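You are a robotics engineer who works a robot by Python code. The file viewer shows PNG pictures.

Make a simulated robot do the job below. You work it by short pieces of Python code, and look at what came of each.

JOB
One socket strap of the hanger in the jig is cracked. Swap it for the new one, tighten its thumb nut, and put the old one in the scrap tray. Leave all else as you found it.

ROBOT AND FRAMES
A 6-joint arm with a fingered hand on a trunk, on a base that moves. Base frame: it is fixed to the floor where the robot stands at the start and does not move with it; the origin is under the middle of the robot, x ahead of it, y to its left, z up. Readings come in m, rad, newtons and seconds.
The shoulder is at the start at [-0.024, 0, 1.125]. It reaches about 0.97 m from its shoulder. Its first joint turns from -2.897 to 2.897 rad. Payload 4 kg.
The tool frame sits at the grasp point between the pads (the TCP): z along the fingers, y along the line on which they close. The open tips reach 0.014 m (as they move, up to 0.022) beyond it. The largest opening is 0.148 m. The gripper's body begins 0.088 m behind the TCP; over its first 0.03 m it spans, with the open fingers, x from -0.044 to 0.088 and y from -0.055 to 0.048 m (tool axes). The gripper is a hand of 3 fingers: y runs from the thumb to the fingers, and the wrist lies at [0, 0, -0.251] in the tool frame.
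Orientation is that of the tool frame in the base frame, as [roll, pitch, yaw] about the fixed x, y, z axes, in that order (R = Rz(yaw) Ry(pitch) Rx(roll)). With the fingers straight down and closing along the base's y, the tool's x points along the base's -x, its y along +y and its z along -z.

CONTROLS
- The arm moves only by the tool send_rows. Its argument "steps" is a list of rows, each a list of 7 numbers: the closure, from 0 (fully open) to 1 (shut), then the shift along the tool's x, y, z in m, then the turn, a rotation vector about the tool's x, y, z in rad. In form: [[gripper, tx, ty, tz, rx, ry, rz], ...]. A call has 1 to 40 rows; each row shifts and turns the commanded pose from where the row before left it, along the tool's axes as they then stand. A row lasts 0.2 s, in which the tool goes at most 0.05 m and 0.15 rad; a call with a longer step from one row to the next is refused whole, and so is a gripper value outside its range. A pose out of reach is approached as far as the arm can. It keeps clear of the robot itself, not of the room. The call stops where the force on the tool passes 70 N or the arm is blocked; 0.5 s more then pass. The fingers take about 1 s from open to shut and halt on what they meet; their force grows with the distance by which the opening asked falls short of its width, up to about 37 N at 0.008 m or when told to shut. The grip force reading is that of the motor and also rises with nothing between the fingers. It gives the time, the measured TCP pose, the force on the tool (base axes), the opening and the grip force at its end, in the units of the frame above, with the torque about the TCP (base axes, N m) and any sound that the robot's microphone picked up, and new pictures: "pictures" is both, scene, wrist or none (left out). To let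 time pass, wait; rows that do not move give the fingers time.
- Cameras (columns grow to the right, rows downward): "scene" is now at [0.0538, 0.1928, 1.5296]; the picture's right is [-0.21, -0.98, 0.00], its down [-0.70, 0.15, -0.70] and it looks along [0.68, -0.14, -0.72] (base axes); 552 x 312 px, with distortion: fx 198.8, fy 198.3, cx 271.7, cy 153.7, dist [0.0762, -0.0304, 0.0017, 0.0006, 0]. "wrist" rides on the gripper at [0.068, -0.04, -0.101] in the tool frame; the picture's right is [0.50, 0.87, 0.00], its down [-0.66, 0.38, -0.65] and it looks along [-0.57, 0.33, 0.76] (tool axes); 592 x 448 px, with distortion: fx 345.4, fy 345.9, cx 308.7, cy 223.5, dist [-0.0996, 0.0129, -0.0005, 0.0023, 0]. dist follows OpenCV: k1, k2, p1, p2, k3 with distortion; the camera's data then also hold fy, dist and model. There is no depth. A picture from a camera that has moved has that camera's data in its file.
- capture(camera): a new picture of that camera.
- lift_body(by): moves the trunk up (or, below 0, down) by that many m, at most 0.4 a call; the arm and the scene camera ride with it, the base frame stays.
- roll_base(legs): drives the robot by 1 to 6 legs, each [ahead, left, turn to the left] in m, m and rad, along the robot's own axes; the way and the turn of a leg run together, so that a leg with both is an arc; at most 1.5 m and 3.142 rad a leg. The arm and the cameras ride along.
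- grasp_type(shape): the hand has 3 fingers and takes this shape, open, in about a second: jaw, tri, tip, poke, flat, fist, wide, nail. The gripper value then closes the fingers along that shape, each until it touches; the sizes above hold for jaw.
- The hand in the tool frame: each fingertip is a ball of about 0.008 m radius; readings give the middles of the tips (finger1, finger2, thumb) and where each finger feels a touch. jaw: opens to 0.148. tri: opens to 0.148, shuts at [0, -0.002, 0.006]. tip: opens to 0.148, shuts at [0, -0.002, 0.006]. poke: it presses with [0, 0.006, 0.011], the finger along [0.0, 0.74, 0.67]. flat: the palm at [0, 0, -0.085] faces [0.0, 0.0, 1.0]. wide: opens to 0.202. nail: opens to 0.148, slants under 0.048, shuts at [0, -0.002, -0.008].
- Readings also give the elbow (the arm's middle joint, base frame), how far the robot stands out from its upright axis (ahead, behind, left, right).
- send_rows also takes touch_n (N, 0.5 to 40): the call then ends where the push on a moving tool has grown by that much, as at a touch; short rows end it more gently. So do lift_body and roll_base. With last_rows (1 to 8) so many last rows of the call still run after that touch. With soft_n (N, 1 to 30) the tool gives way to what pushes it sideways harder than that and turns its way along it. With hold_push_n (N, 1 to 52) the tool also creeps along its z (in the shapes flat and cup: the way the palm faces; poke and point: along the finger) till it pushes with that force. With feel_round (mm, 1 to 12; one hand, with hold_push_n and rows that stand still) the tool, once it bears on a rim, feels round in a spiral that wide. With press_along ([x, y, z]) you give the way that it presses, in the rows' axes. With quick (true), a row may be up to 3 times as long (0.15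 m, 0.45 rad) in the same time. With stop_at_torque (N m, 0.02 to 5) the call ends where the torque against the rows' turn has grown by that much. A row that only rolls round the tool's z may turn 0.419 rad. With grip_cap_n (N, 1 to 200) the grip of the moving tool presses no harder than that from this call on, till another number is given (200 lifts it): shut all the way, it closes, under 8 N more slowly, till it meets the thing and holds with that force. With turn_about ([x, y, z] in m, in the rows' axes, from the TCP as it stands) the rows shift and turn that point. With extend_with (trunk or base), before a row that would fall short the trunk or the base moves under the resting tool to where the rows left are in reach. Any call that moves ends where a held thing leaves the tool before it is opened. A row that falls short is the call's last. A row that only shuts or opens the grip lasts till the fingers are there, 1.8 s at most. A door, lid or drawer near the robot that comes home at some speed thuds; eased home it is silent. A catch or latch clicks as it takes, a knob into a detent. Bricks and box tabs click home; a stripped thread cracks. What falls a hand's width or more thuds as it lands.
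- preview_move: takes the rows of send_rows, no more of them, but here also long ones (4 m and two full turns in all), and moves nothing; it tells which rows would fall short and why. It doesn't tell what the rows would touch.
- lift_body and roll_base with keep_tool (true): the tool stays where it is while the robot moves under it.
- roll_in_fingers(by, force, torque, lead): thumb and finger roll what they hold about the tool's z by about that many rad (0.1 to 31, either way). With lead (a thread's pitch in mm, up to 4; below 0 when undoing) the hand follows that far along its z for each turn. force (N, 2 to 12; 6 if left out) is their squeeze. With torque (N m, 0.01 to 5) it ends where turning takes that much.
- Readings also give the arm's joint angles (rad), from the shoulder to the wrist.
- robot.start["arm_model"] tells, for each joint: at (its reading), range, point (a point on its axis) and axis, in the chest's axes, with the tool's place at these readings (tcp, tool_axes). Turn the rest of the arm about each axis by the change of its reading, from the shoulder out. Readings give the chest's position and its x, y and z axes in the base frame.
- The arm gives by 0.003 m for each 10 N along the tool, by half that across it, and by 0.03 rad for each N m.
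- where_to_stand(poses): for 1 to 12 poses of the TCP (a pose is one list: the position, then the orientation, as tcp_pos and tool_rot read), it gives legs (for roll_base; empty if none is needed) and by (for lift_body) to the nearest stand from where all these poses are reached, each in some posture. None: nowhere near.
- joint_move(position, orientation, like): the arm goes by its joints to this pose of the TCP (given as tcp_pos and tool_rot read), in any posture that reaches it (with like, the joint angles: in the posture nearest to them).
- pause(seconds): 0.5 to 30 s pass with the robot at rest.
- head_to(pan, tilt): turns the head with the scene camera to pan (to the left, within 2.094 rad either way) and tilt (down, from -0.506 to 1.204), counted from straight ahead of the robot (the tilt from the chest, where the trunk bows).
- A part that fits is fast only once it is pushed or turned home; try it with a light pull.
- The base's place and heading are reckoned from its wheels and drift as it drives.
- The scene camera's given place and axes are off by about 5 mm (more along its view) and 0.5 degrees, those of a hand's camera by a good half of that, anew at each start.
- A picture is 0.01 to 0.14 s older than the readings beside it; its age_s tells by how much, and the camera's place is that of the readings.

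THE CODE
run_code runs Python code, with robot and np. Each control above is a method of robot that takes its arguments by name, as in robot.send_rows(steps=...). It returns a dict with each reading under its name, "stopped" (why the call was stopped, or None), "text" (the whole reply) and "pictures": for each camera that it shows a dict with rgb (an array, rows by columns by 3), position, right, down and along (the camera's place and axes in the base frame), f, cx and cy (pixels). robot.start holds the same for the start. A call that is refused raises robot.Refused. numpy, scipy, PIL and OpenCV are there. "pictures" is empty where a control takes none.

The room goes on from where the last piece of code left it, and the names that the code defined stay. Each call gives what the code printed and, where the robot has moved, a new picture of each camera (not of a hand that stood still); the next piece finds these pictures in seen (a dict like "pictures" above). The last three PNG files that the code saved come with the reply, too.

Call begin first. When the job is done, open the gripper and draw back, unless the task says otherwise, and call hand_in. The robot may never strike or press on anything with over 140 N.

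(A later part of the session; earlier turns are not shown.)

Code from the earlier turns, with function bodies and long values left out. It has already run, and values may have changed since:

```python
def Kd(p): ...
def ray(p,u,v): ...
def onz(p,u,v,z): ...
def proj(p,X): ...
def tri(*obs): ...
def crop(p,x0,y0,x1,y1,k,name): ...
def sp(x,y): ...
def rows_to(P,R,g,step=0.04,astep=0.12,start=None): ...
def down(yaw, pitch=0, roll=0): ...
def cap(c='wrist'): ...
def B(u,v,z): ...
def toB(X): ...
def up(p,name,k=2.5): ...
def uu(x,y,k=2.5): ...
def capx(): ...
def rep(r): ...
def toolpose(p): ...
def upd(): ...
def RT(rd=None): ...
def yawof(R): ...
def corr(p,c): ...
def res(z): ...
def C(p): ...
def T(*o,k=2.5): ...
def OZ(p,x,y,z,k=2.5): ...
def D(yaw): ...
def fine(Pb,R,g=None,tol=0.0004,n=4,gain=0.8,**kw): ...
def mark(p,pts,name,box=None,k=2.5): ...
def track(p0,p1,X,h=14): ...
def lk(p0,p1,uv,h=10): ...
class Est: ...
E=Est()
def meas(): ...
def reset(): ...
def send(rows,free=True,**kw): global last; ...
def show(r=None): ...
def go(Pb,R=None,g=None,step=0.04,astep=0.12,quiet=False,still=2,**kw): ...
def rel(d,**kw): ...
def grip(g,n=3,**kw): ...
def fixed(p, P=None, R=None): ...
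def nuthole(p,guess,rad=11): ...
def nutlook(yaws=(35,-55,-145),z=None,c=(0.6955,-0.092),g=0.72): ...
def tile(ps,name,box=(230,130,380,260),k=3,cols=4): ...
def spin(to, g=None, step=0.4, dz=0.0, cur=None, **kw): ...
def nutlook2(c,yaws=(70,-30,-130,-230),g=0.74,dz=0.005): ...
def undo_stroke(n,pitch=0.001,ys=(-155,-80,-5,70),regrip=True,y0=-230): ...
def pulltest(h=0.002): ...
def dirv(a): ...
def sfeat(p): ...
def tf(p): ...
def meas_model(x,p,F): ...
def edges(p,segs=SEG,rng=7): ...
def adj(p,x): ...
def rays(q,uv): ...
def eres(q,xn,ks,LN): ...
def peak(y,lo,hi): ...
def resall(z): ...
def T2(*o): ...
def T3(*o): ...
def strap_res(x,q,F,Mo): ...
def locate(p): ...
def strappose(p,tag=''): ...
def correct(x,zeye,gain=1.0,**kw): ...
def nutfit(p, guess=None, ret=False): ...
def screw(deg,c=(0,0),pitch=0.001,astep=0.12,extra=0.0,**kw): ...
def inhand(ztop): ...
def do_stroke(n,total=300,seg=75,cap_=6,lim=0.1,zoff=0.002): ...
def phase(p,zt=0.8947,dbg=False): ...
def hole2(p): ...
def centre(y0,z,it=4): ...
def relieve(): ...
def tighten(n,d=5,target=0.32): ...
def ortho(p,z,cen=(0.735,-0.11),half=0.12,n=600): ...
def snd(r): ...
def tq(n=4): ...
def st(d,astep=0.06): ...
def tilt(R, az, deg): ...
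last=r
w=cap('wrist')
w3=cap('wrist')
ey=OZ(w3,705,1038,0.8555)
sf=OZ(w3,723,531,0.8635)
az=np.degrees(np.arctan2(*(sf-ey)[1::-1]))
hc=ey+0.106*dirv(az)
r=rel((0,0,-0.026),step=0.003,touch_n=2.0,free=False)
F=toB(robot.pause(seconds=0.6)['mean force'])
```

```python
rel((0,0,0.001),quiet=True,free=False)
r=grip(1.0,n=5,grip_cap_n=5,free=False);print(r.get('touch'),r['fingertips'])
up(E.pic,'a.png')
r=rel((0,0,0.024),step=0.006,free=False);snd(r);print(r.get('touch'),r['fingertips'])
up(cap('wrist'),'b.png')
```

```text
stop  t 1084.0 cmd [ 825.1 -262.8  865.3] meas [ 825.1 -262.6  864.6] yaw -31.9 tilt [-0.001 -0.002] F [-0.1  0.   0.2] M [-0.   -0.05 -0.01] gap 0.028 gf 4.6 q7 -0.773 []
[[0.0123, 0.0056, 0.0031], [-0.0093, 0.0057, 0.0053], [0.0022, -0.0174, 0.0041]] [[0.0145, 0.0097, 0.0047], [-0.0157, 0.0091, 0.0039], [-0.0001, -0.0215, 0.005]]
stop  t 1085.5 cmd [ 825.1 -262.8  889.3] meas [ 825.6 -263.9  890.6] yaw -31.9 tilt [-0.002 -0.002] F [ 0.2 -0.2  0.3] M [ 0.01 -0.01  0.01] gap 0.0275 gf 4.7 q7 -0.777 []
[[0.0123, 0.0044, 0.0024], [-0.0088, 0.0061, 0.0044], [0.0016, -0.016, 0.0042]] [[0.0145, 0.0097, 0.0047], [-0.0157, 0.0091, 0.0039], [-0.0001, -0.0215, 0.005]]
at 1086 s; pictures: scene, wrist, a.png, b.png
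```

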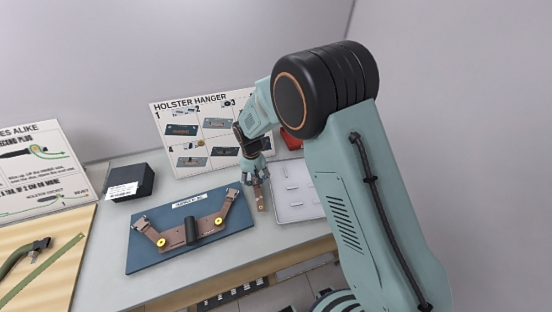

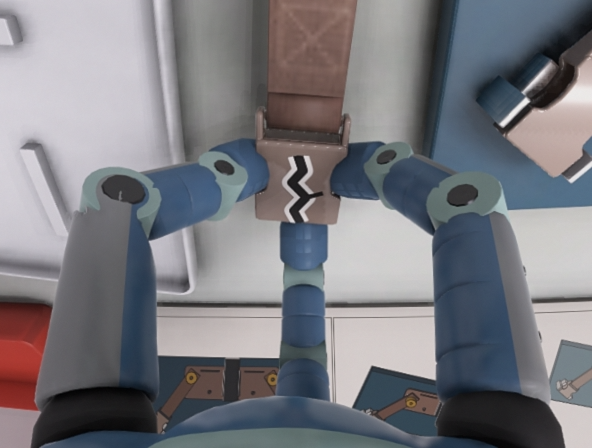

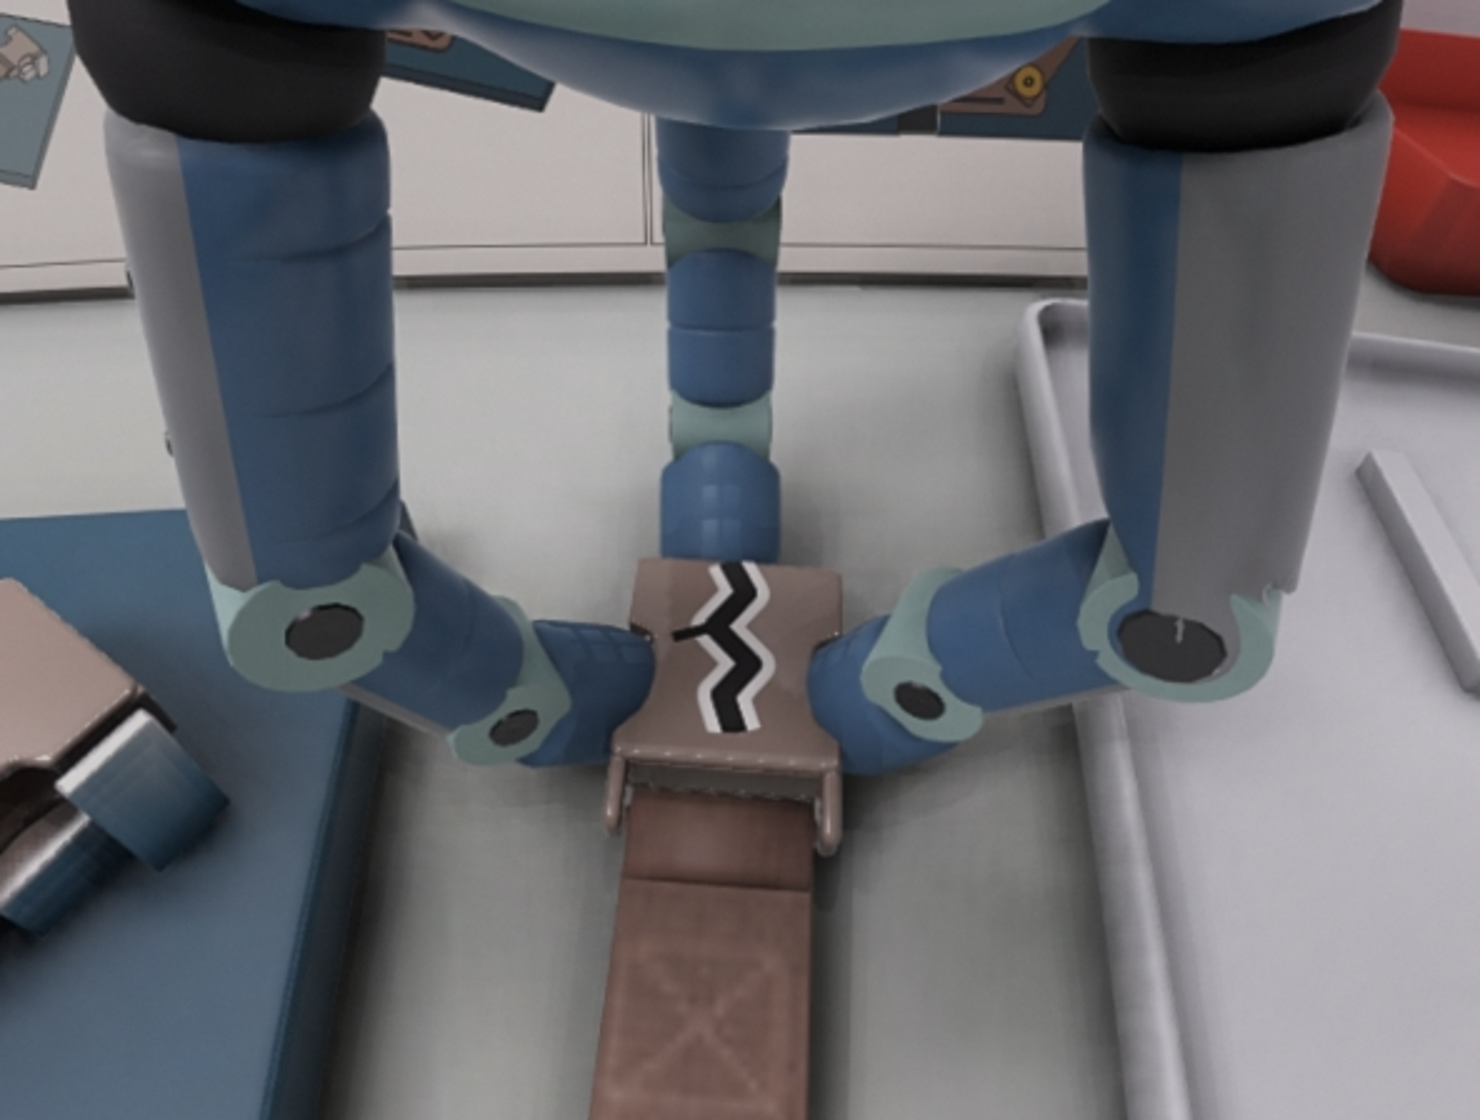

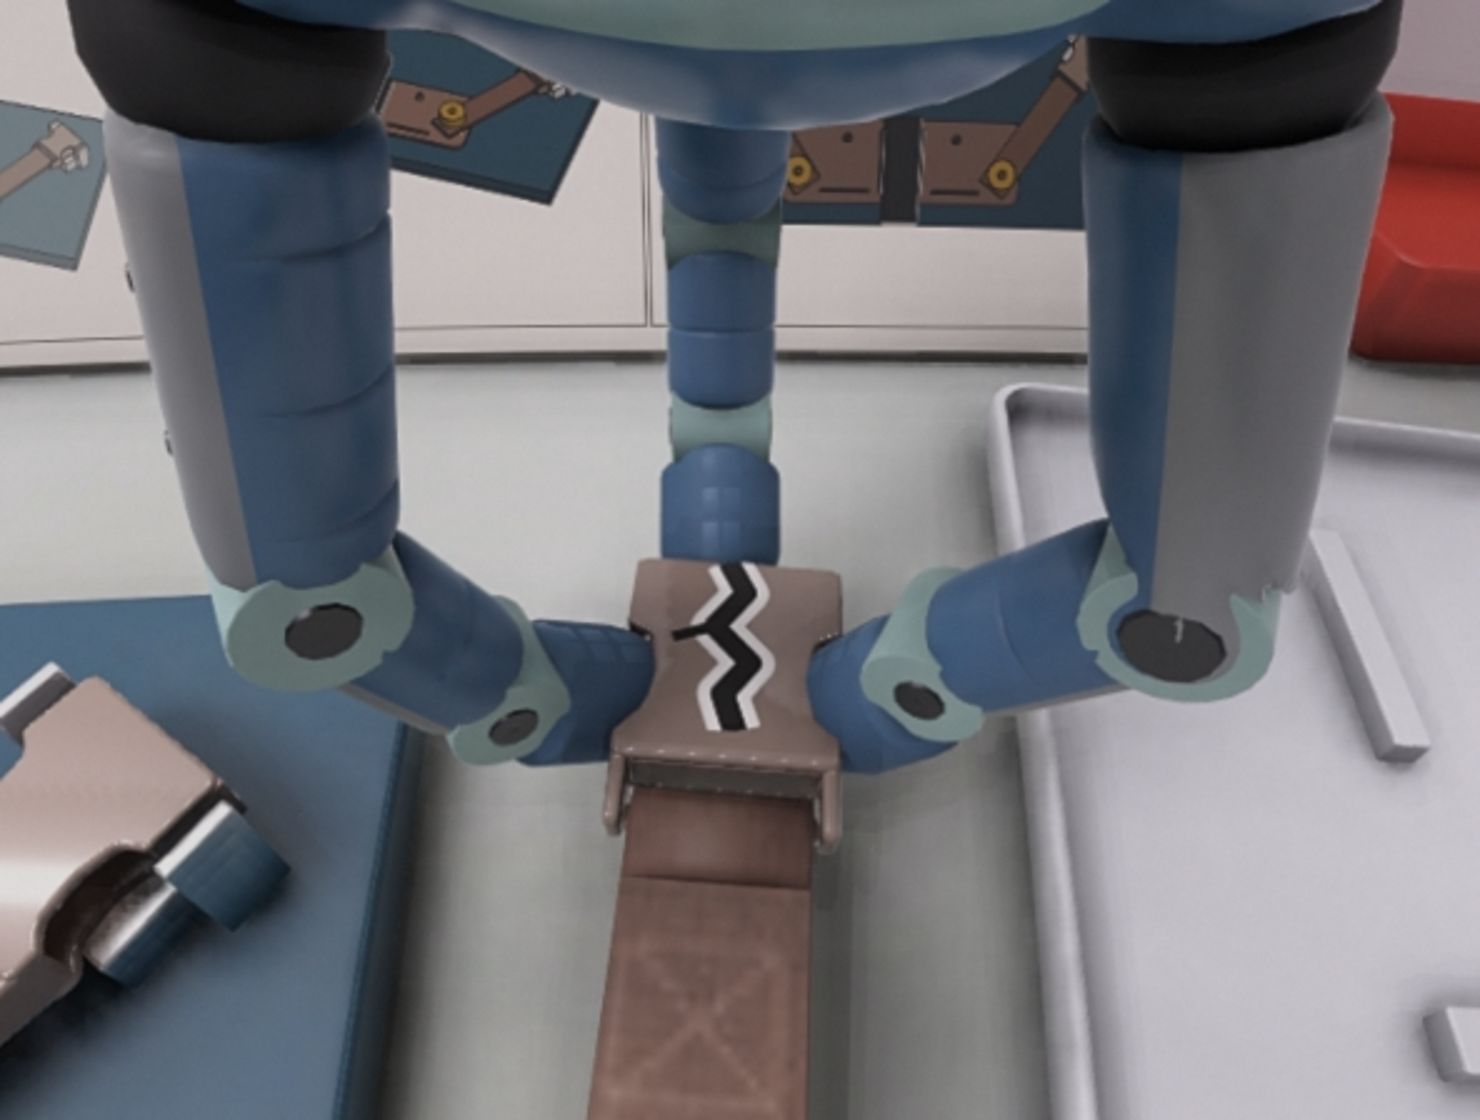

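```python
r=rel((0,0,0.06),step=0.012,quiet=True);snd(r)
r=go((0.82,-0.58,0.95),D(-60),step=0.025,astep=0.08,quiet=True);snd(r)
r=go((0.85,-0.60,0.95),D(-120),step=0.02,astep=0.1);snd(r);print(r.get('touch'))
t3=cap('wrist');up(t3,'a.png')
r=robot.head_to(pan=-0.45,tilt=0.6);last=r
crop(r['pictures']['scene'],170,60,400,220,6,'b.png')
```

```text
stop  t 1092.9 cmd [ 849.9 -600.1  949.7] meas [ 849.7 -600.3  949.2] yaw -120.0 tilt [-0.001 -0.003] F [ 0.1 -0.3  0.3] M [-0.04 -0.01 -0.02] gap 0.0276 gf 5.2 q7 0.059 []
[[0.0126, 0.0055, 0.0035], [-0.0085, 0.0062, 0.0052], [0.0018, -0.0165, 0.0039]]
at 1094 s; pictures: scene, wrist, a.png, b.png
```

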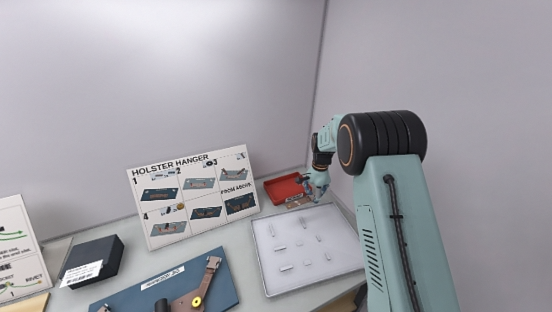

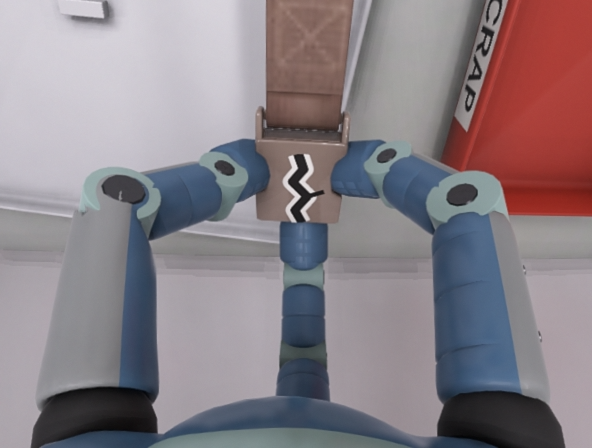

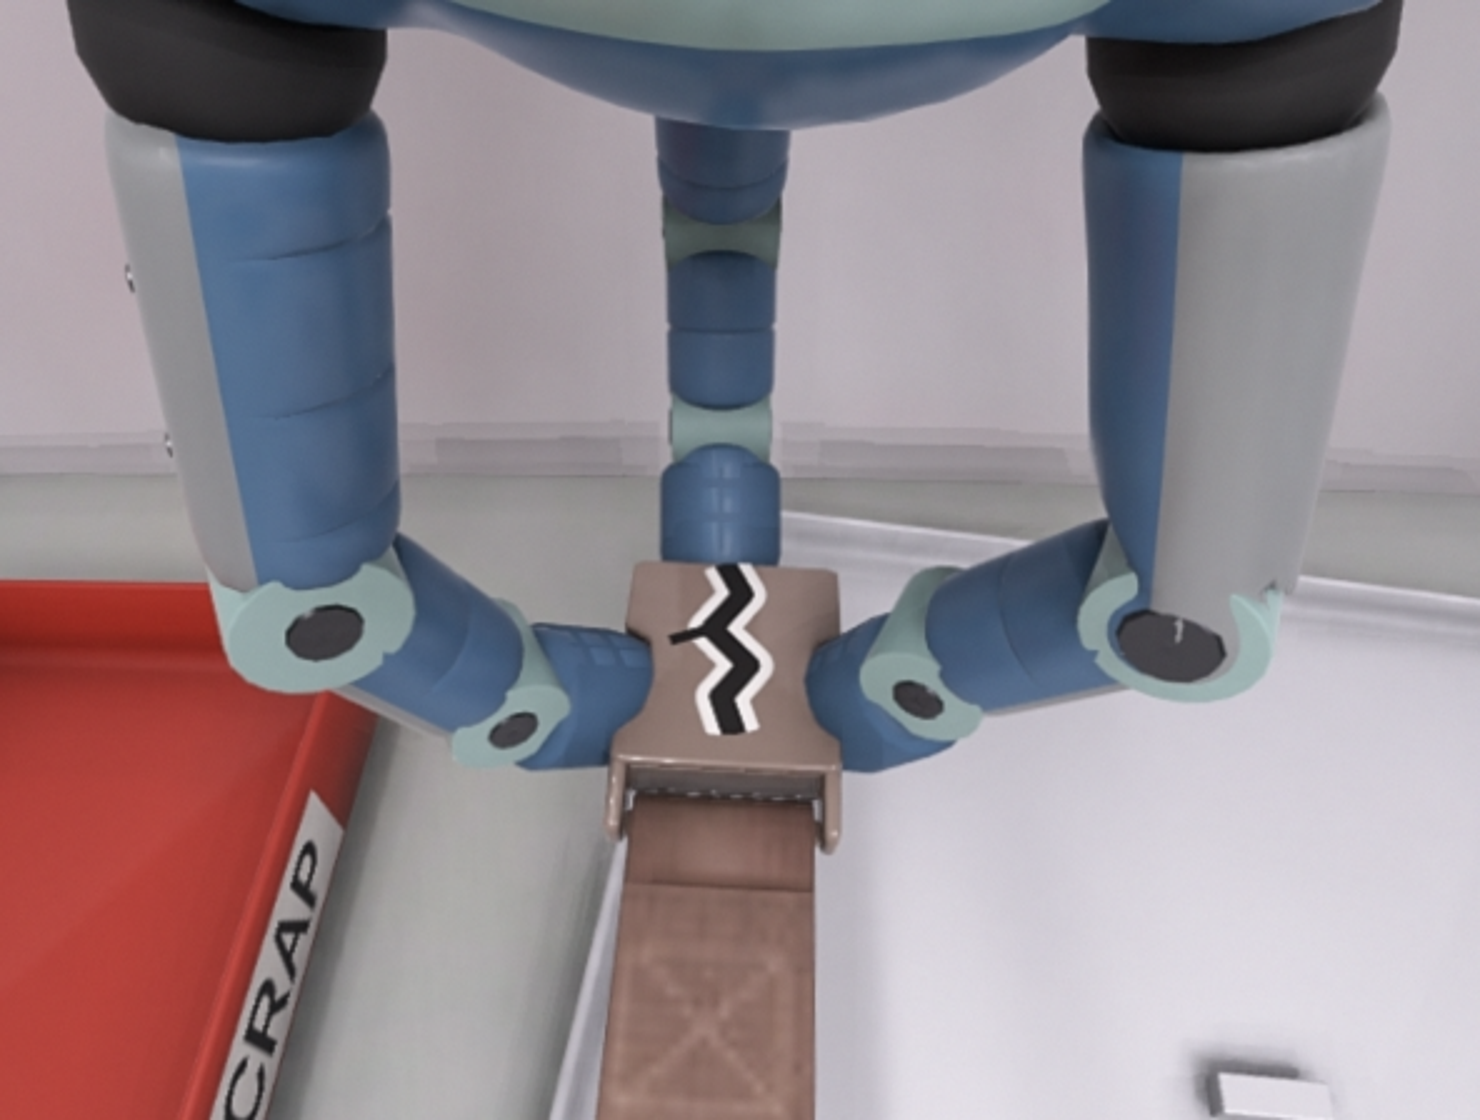

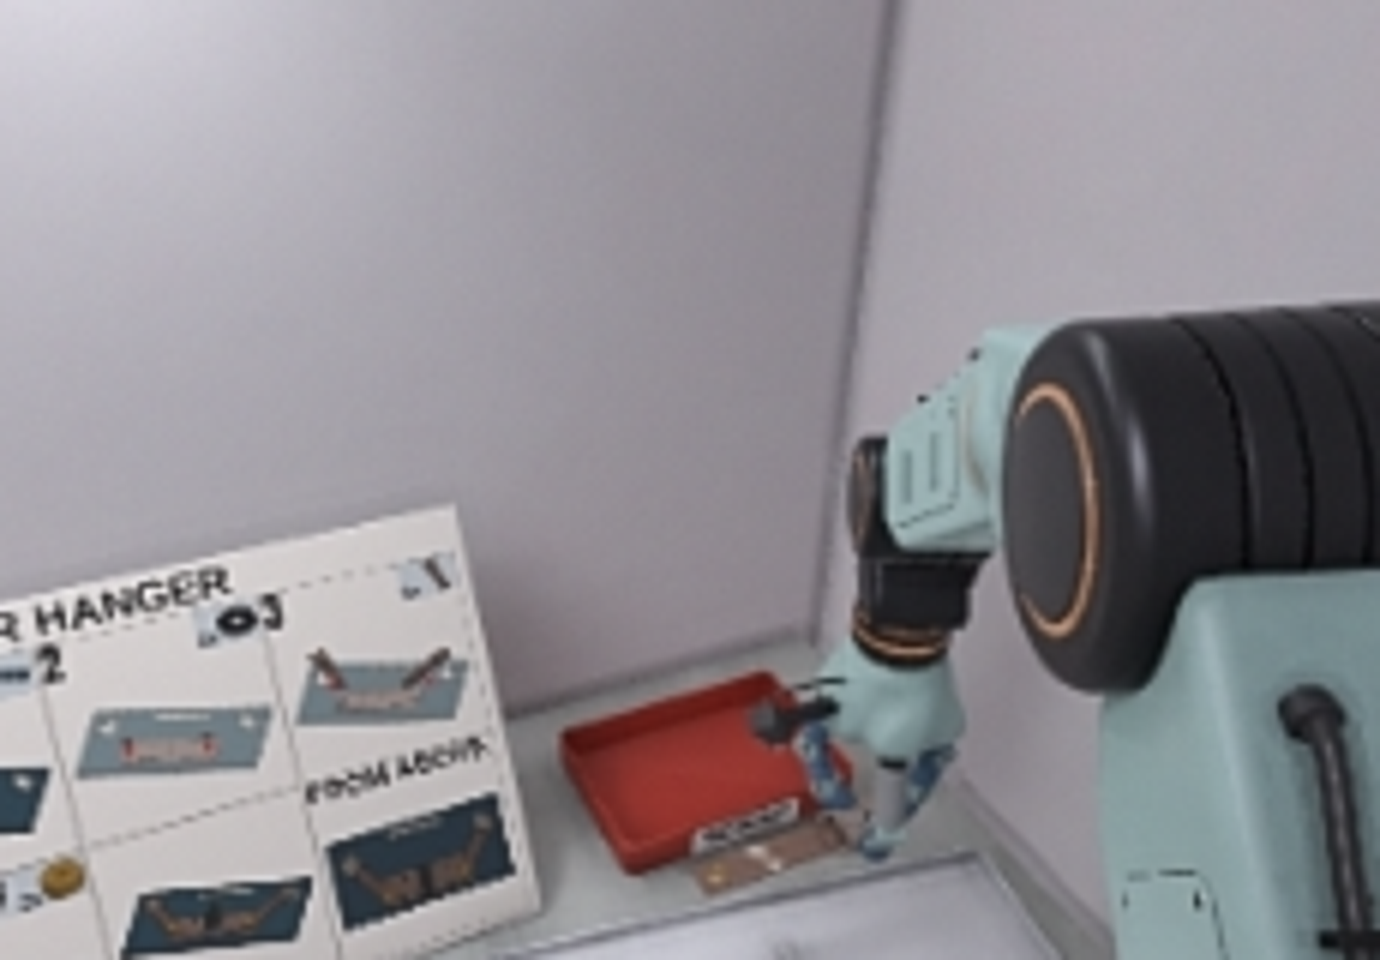

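```python
print('right rim',OZ(t3,100,584,0.882),'front rim',OZ(t3,270,850,0.882),OZ(t3,190,1100,0.882))
Rt=tilt(D(-120),0,10)
rows=rows_to(B(1.014,-0.608,0.925),Rt,1.0,start=(E.P,E.R),step=0.03)+rows_to(B(1.014,-0.608,0.872),Rt,1.0,start=(B(1.014,-0.608,0.925),Rt),step=0.03)
pv=robot.preview_move(steps=rows)['text'];print(pv)
if pv.startswith('every'):
    r=go((1.014,-0.608,0.93),Rt,step=0.02);snd(r);print(r.get('touch'))
t4=cap('wrist');up(t4,'a.png')
s=cap('scene');crop(s,220,120,380,230,8,'b.png')
```

```text
right rim [ 1.0159 -0.6631  0.882 ] front rim [ 0.9432 -0.5904  0.882 ] [ 0.9441 -0.5426  0.882 ]
every row is in reach
fingertips at the last pose, as now bent (base frame): [[1.15, -0.32, 0.87], [1.14, -0.348, 0.868], [1.116, -0.327, 0.863]]
stop  t 1096.4 cmd [1014.1 -608.4  929.7] meas [1014.2 -609.3  929.1] yaw -120.4 tilt [0.176 0.001] F [ 0.6 -0.1 -0.2] M [-0.01  0.01  0.02] gap 0.0256 gf 5.2 q7 0.112 []
[[0.0132, 0.0045, 0.0041], [-0.0089, 0.0058, 0.0049], [0.0016, -0.0159, 0.0047]]
at 1096 s; pictures: scene, wrist, a.png, b.png
```

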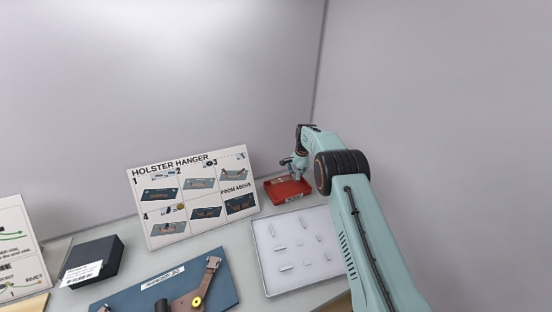

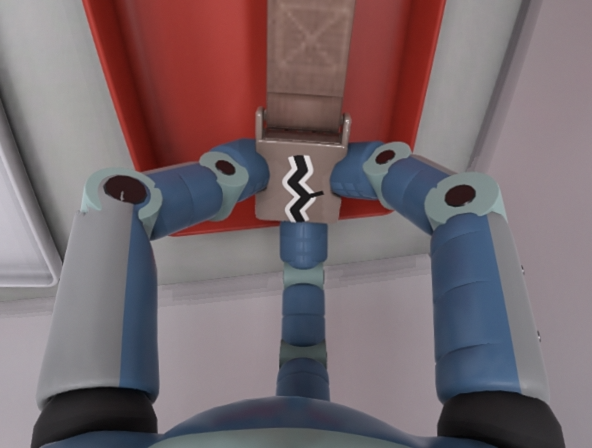

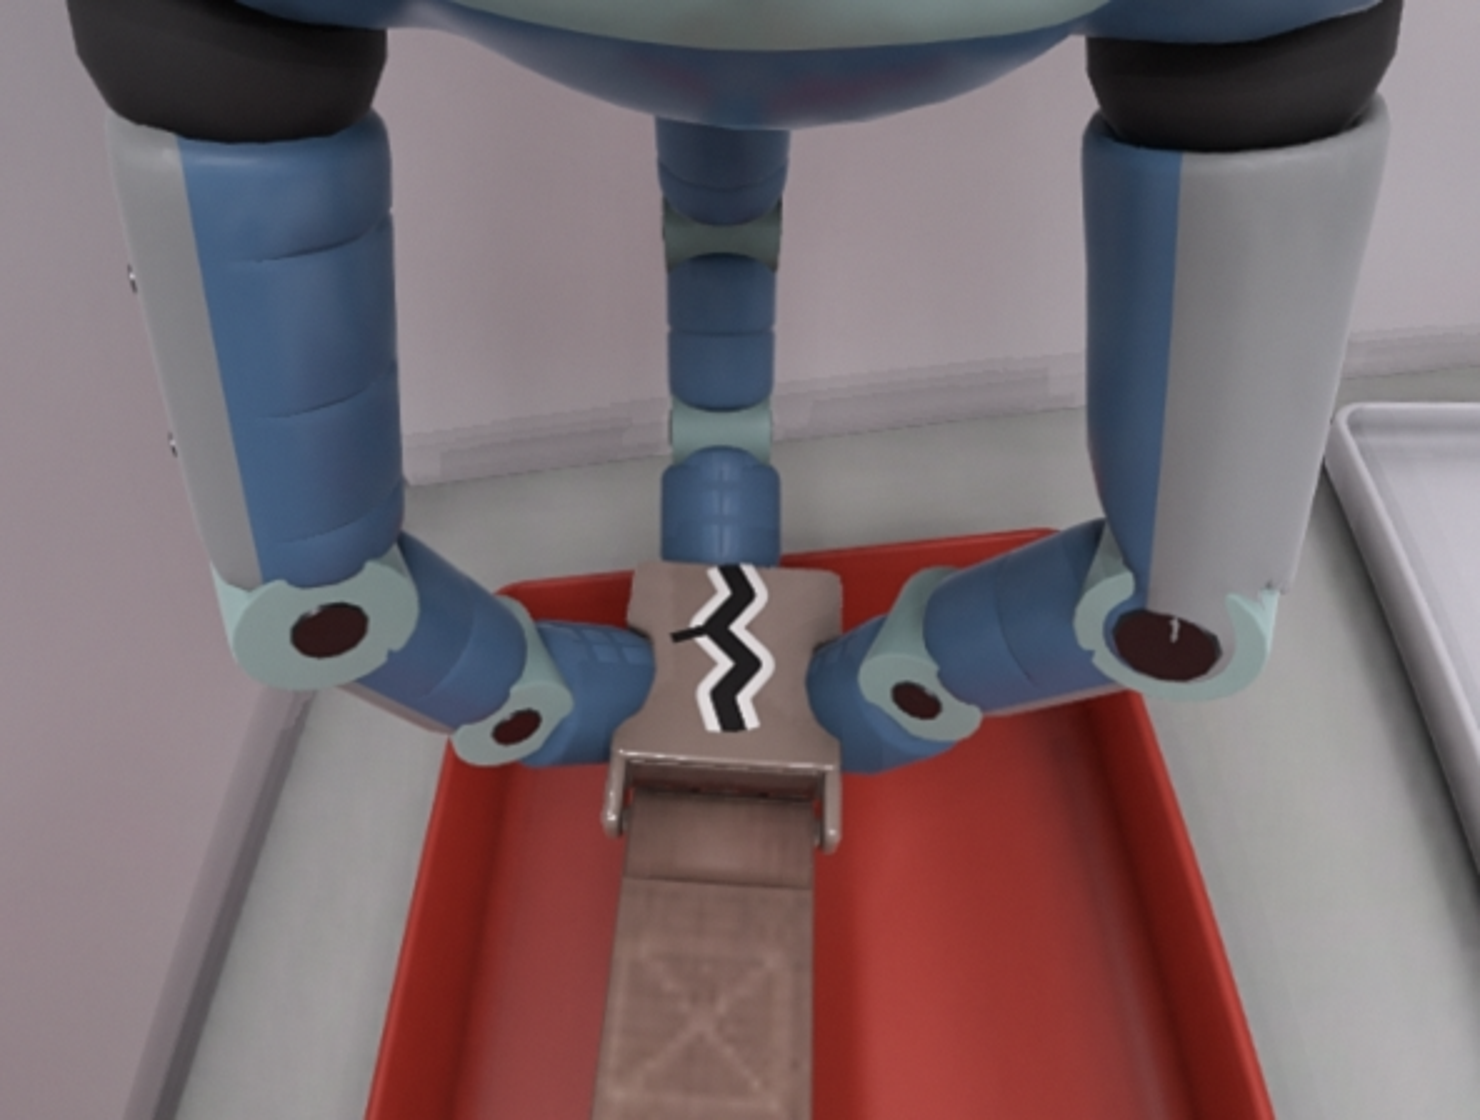

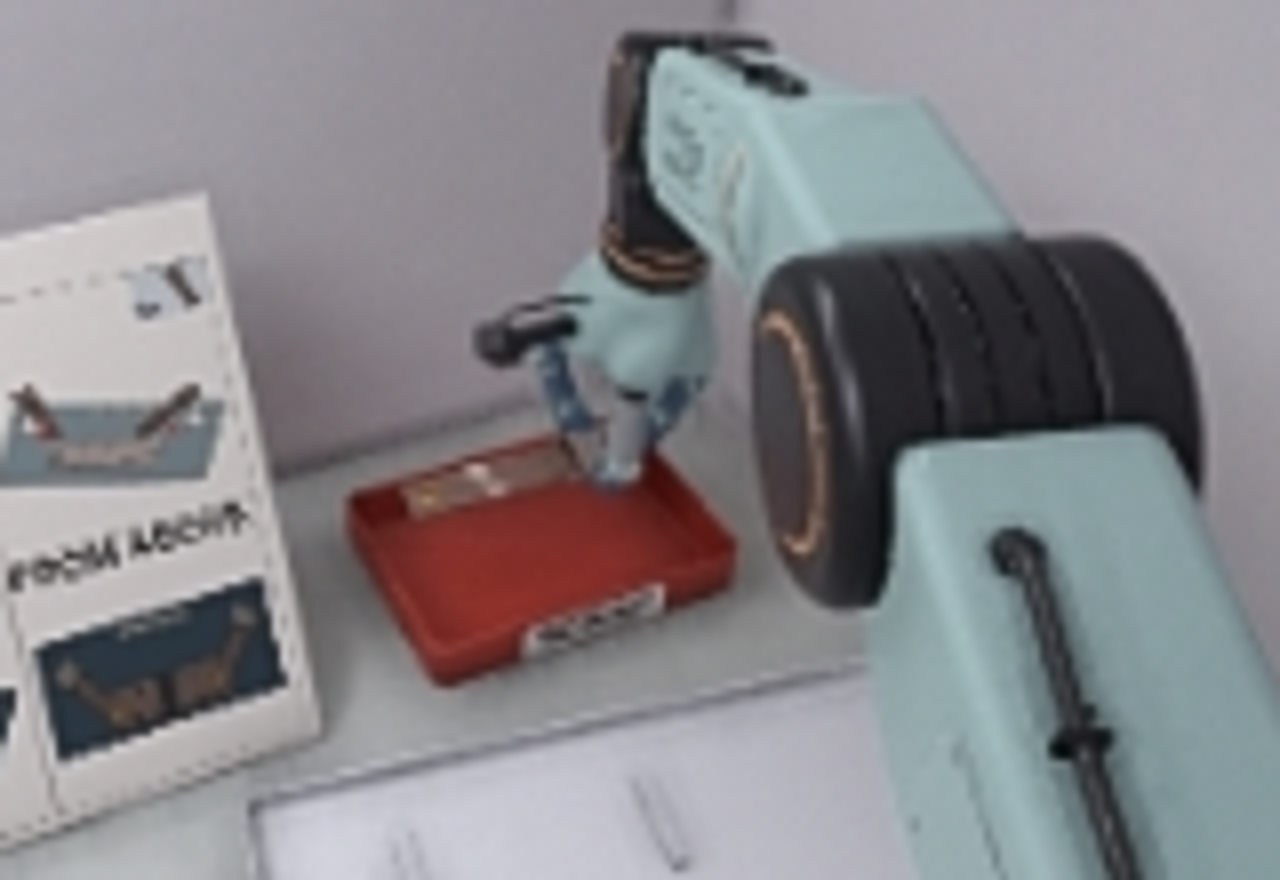

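```python
r=go((1.014,-0.602,0.897),Rt,step=0.01);snd(r)
s=cap('scene');crop(s,240,150,340,220,12,'a.png')
r=rel((0,0,-0.03),step=0.003,touch_n=1.5,free=False);snd(r);print(r.get('touch'),r['fingertips'])
up(cap('wrist'),'b.png')
s=cap('scene');crop(s,240,150,340,220,12,'c.png')
```

```text
stop  t 1097.7 cmd [1014.3 -602.1  896.9] meas [1015.1 -602.5  896.6] yaw -120.4 tilt [ 0.175 -0.001] F [-0.4  0.4 -0.2] M [ 0.01  0.02 -0.02] gap 0.0256 gf 5.3 q7 0.117 []
stop stopped in row 11: the force on the tool changed by as much as was ask t 1100.4 cmd [1015.5 -601.7  872.3] meas [1015.5 -601.7  872.3] yaw -120.4 tilt [ 0.175 -0.   ] F [-0.2  0.4  0.1] M [-0.02  0.04  0.  ] gap 0.0265 gf 5.0 q7 0.113 []
[[0.0134, 0.0048, 0.0035], [-0.0094, 0.0056, 0.0049], [0.0016, -0.0167, 0.0054]] [[0.0161, 0.0096, 0.0046], [-0.0147, 0.0093, 0.0046], [-0.0001, -0.0215, 0.005]]
at 1100 s; pictures: scene, wrist, a.png, b.png, c.png
```

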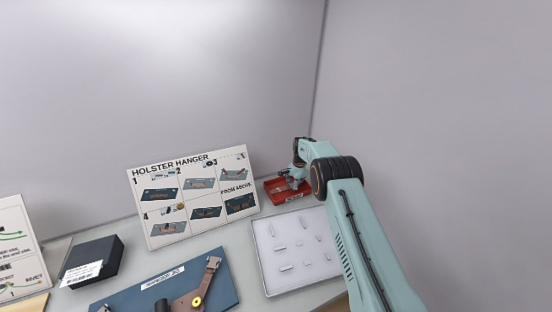

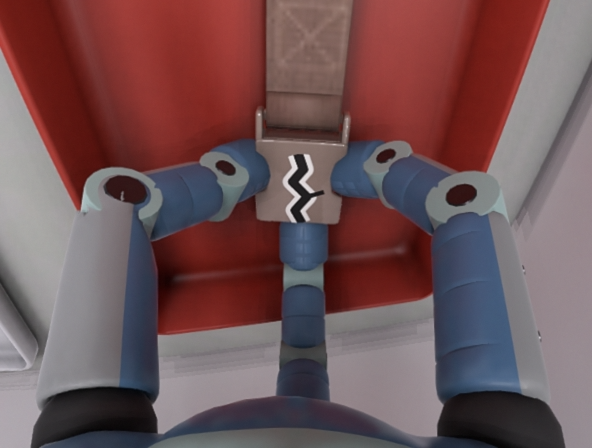

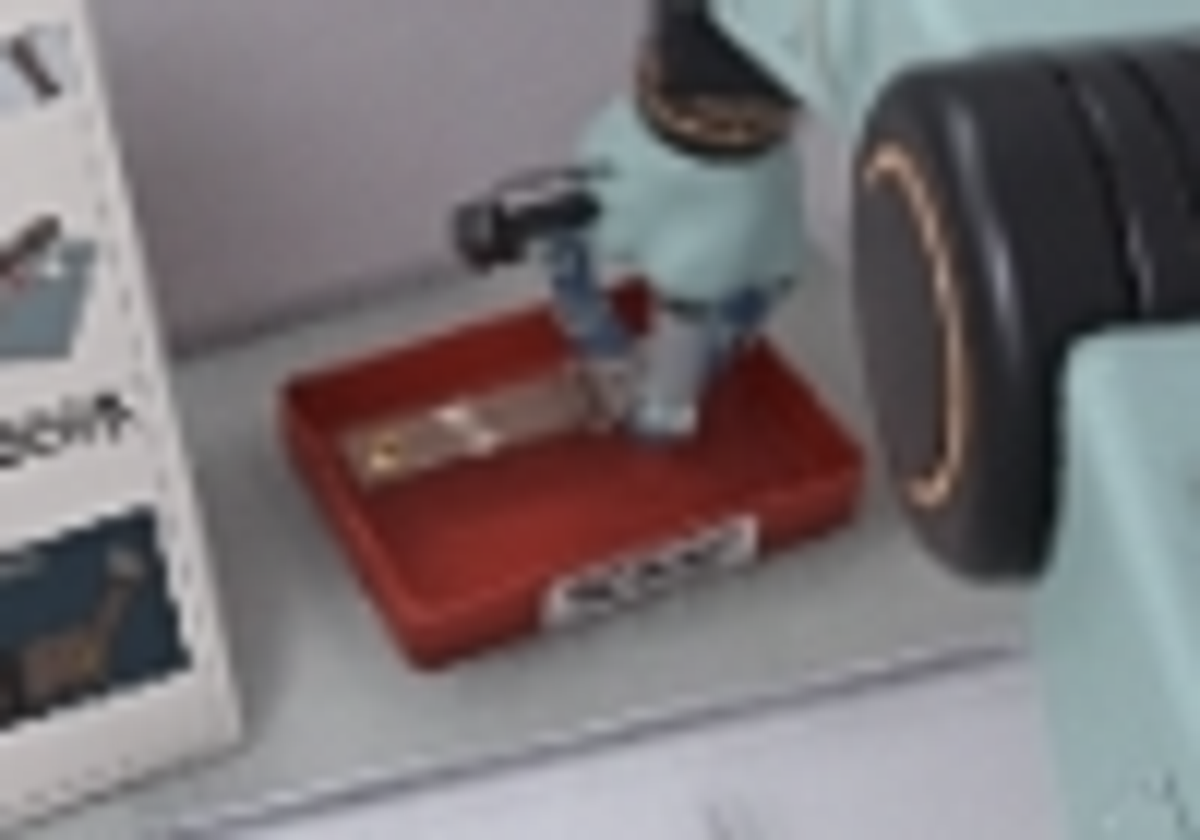

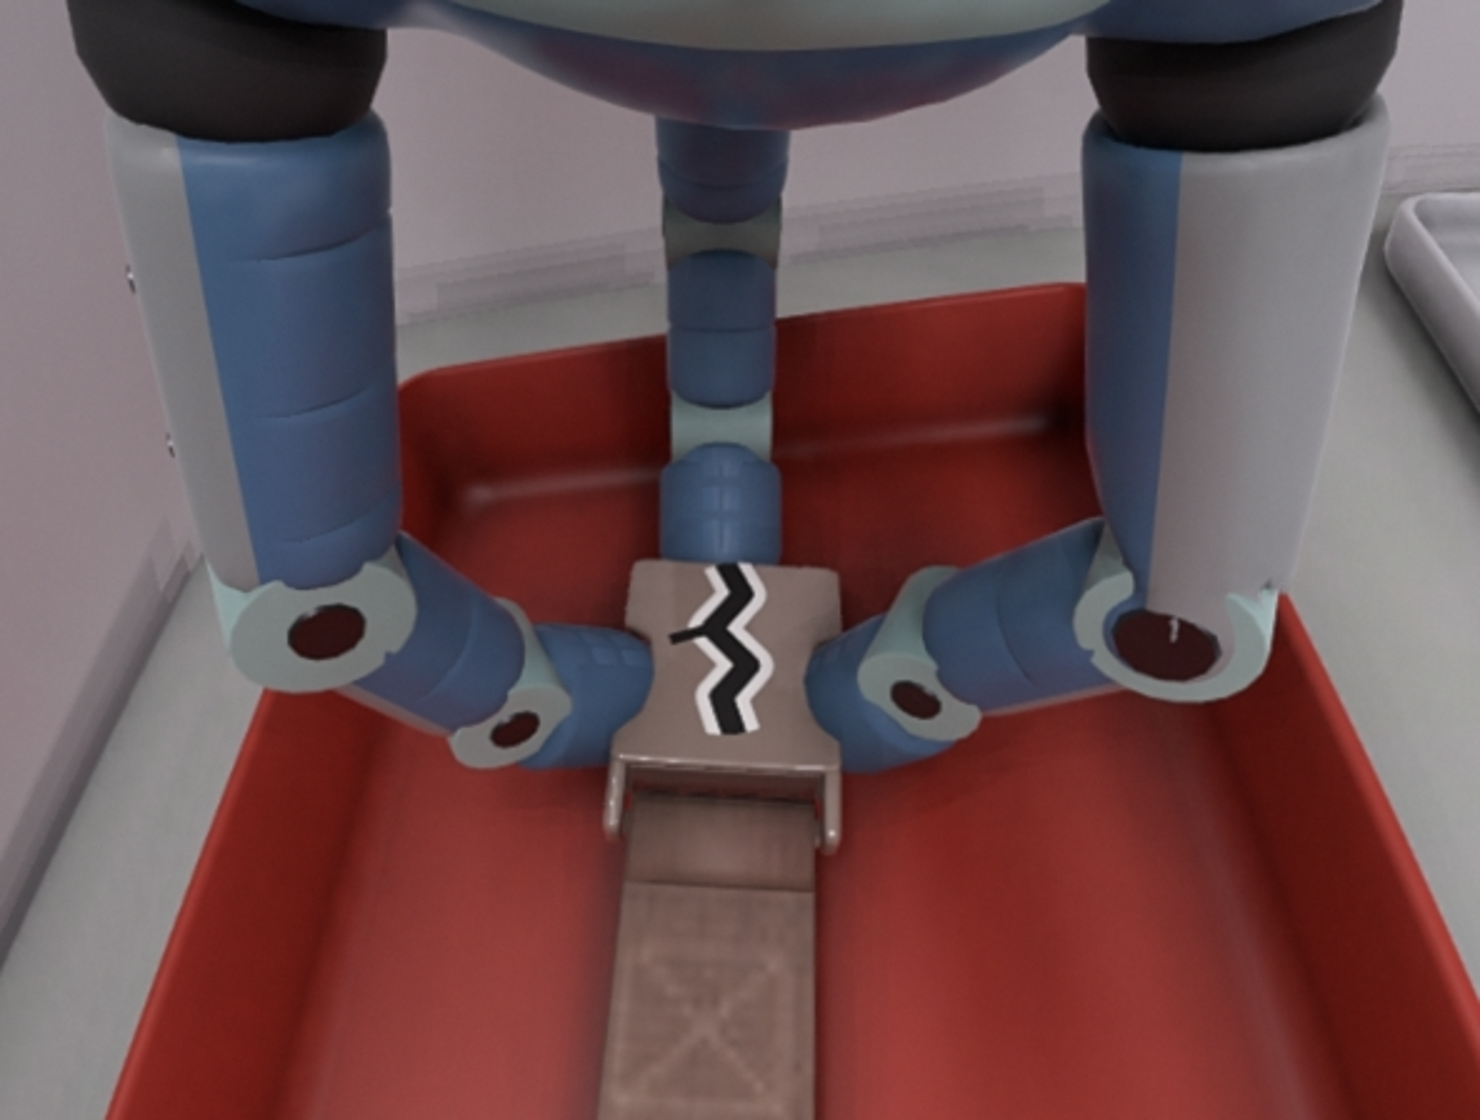

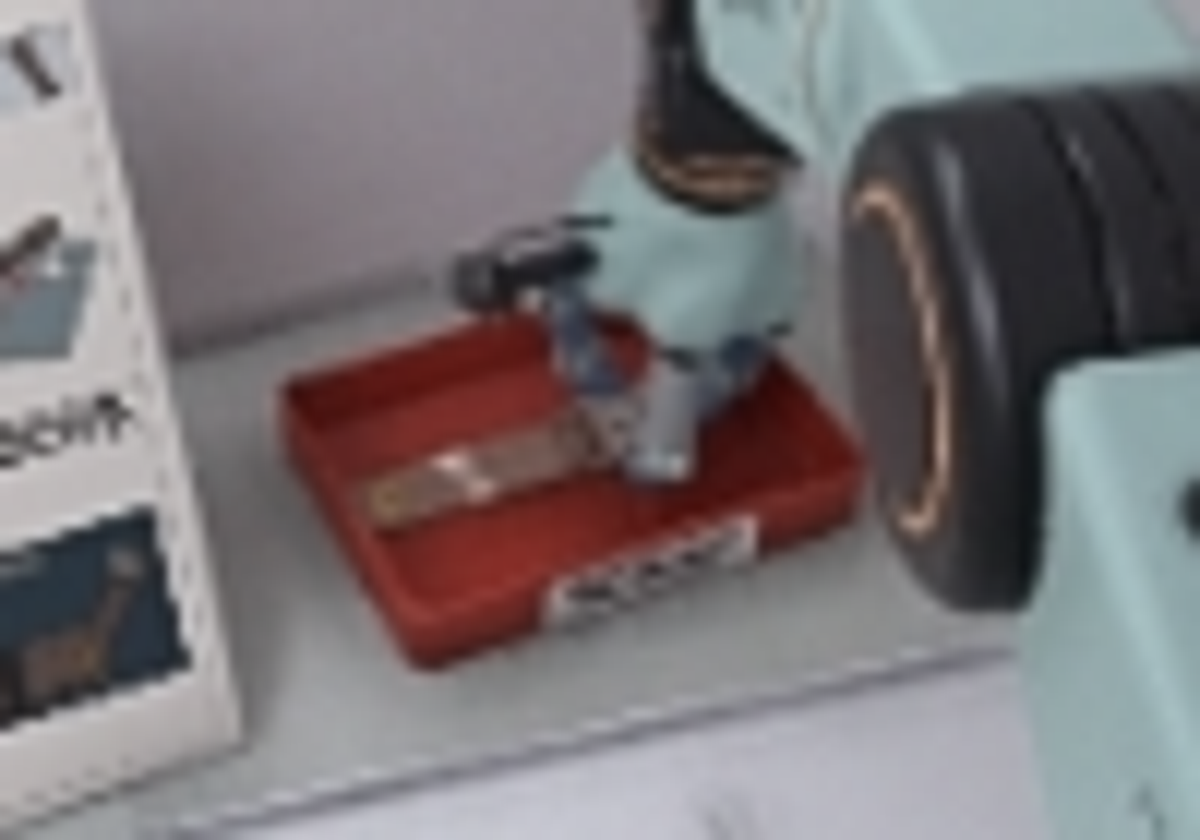

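```python
rel((0,0,0.003),quiet=True,free=False)
for g in (0.78,0.72,0.67):
    r=grip(g,n=2,free=False);snd(r);print(r.get('touch'))
up(cap('wrist'),'a.png')
r=rel((0,0,0.02),step=0.005,free=False);snd(r);print(r.get('touch'))
r=rel((-0.01,0,0.05),step=0.015);snd(r)
up(cap('wrist'),'b.png')
```

```text
stop  t 1102.4 cmd [1015.5 -601.7  875.3] meas [1014.5 -601.4  874.8] yaw -120.4 tilt [ 0.175 -0.   ] F [ 0.2 -0.2 -0. ] M [-0.04  0.01  0.03] gap 0.0322 gf 0.1 q7 0.113 []
None
stop  t 1103.2 cmd [1015.5 -601.7  875.3] meas [1014.5 -601.4  874.8] yaw -120.4 tilt [ 0.175 -0.   ] F [-0.2 -0.2 -0.1] M [-0.02  0.01 -0.02] gap 0.0415 gf 0.1 q7 0.113 []
None
stop  t 1104.0 cmd [1015.5 -601.7  875.3] meas [1014.5 -601.4  874.8] yaw -120.4 tilt [ 0.175 -0.   ] F [ 0.1 -0.2  0.1] M [ 0.   -0.02  0.01] gap 0.0496 gf 0.0 q7 0.113 []
None
stop  t 1105.5 cmd [1015.5 -601.7  895.3] meas [1016.2 -601.7  897.6] yaw -120.4 tilt [0.176 0.   ] F [ 0.7 -0.1  0.3] M [ 0.   -0.02 -0.01] gap 0.0496 gf 0.0 q7 0.117 []
None
stop  t 1106.8 cmd [1005.4 -601.1  944.7] meas [1005.3 -600.5  944.1] yaw -120.4 tilt [0.175 0.   ] F [-0.1 -0.4  0.4] M [-0.01 -0.01  0.01] gap 0.0496 gf 0.0 q7 0.115 []
at 1107 s; pictures: scene, wrist, a.png, b.png
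```

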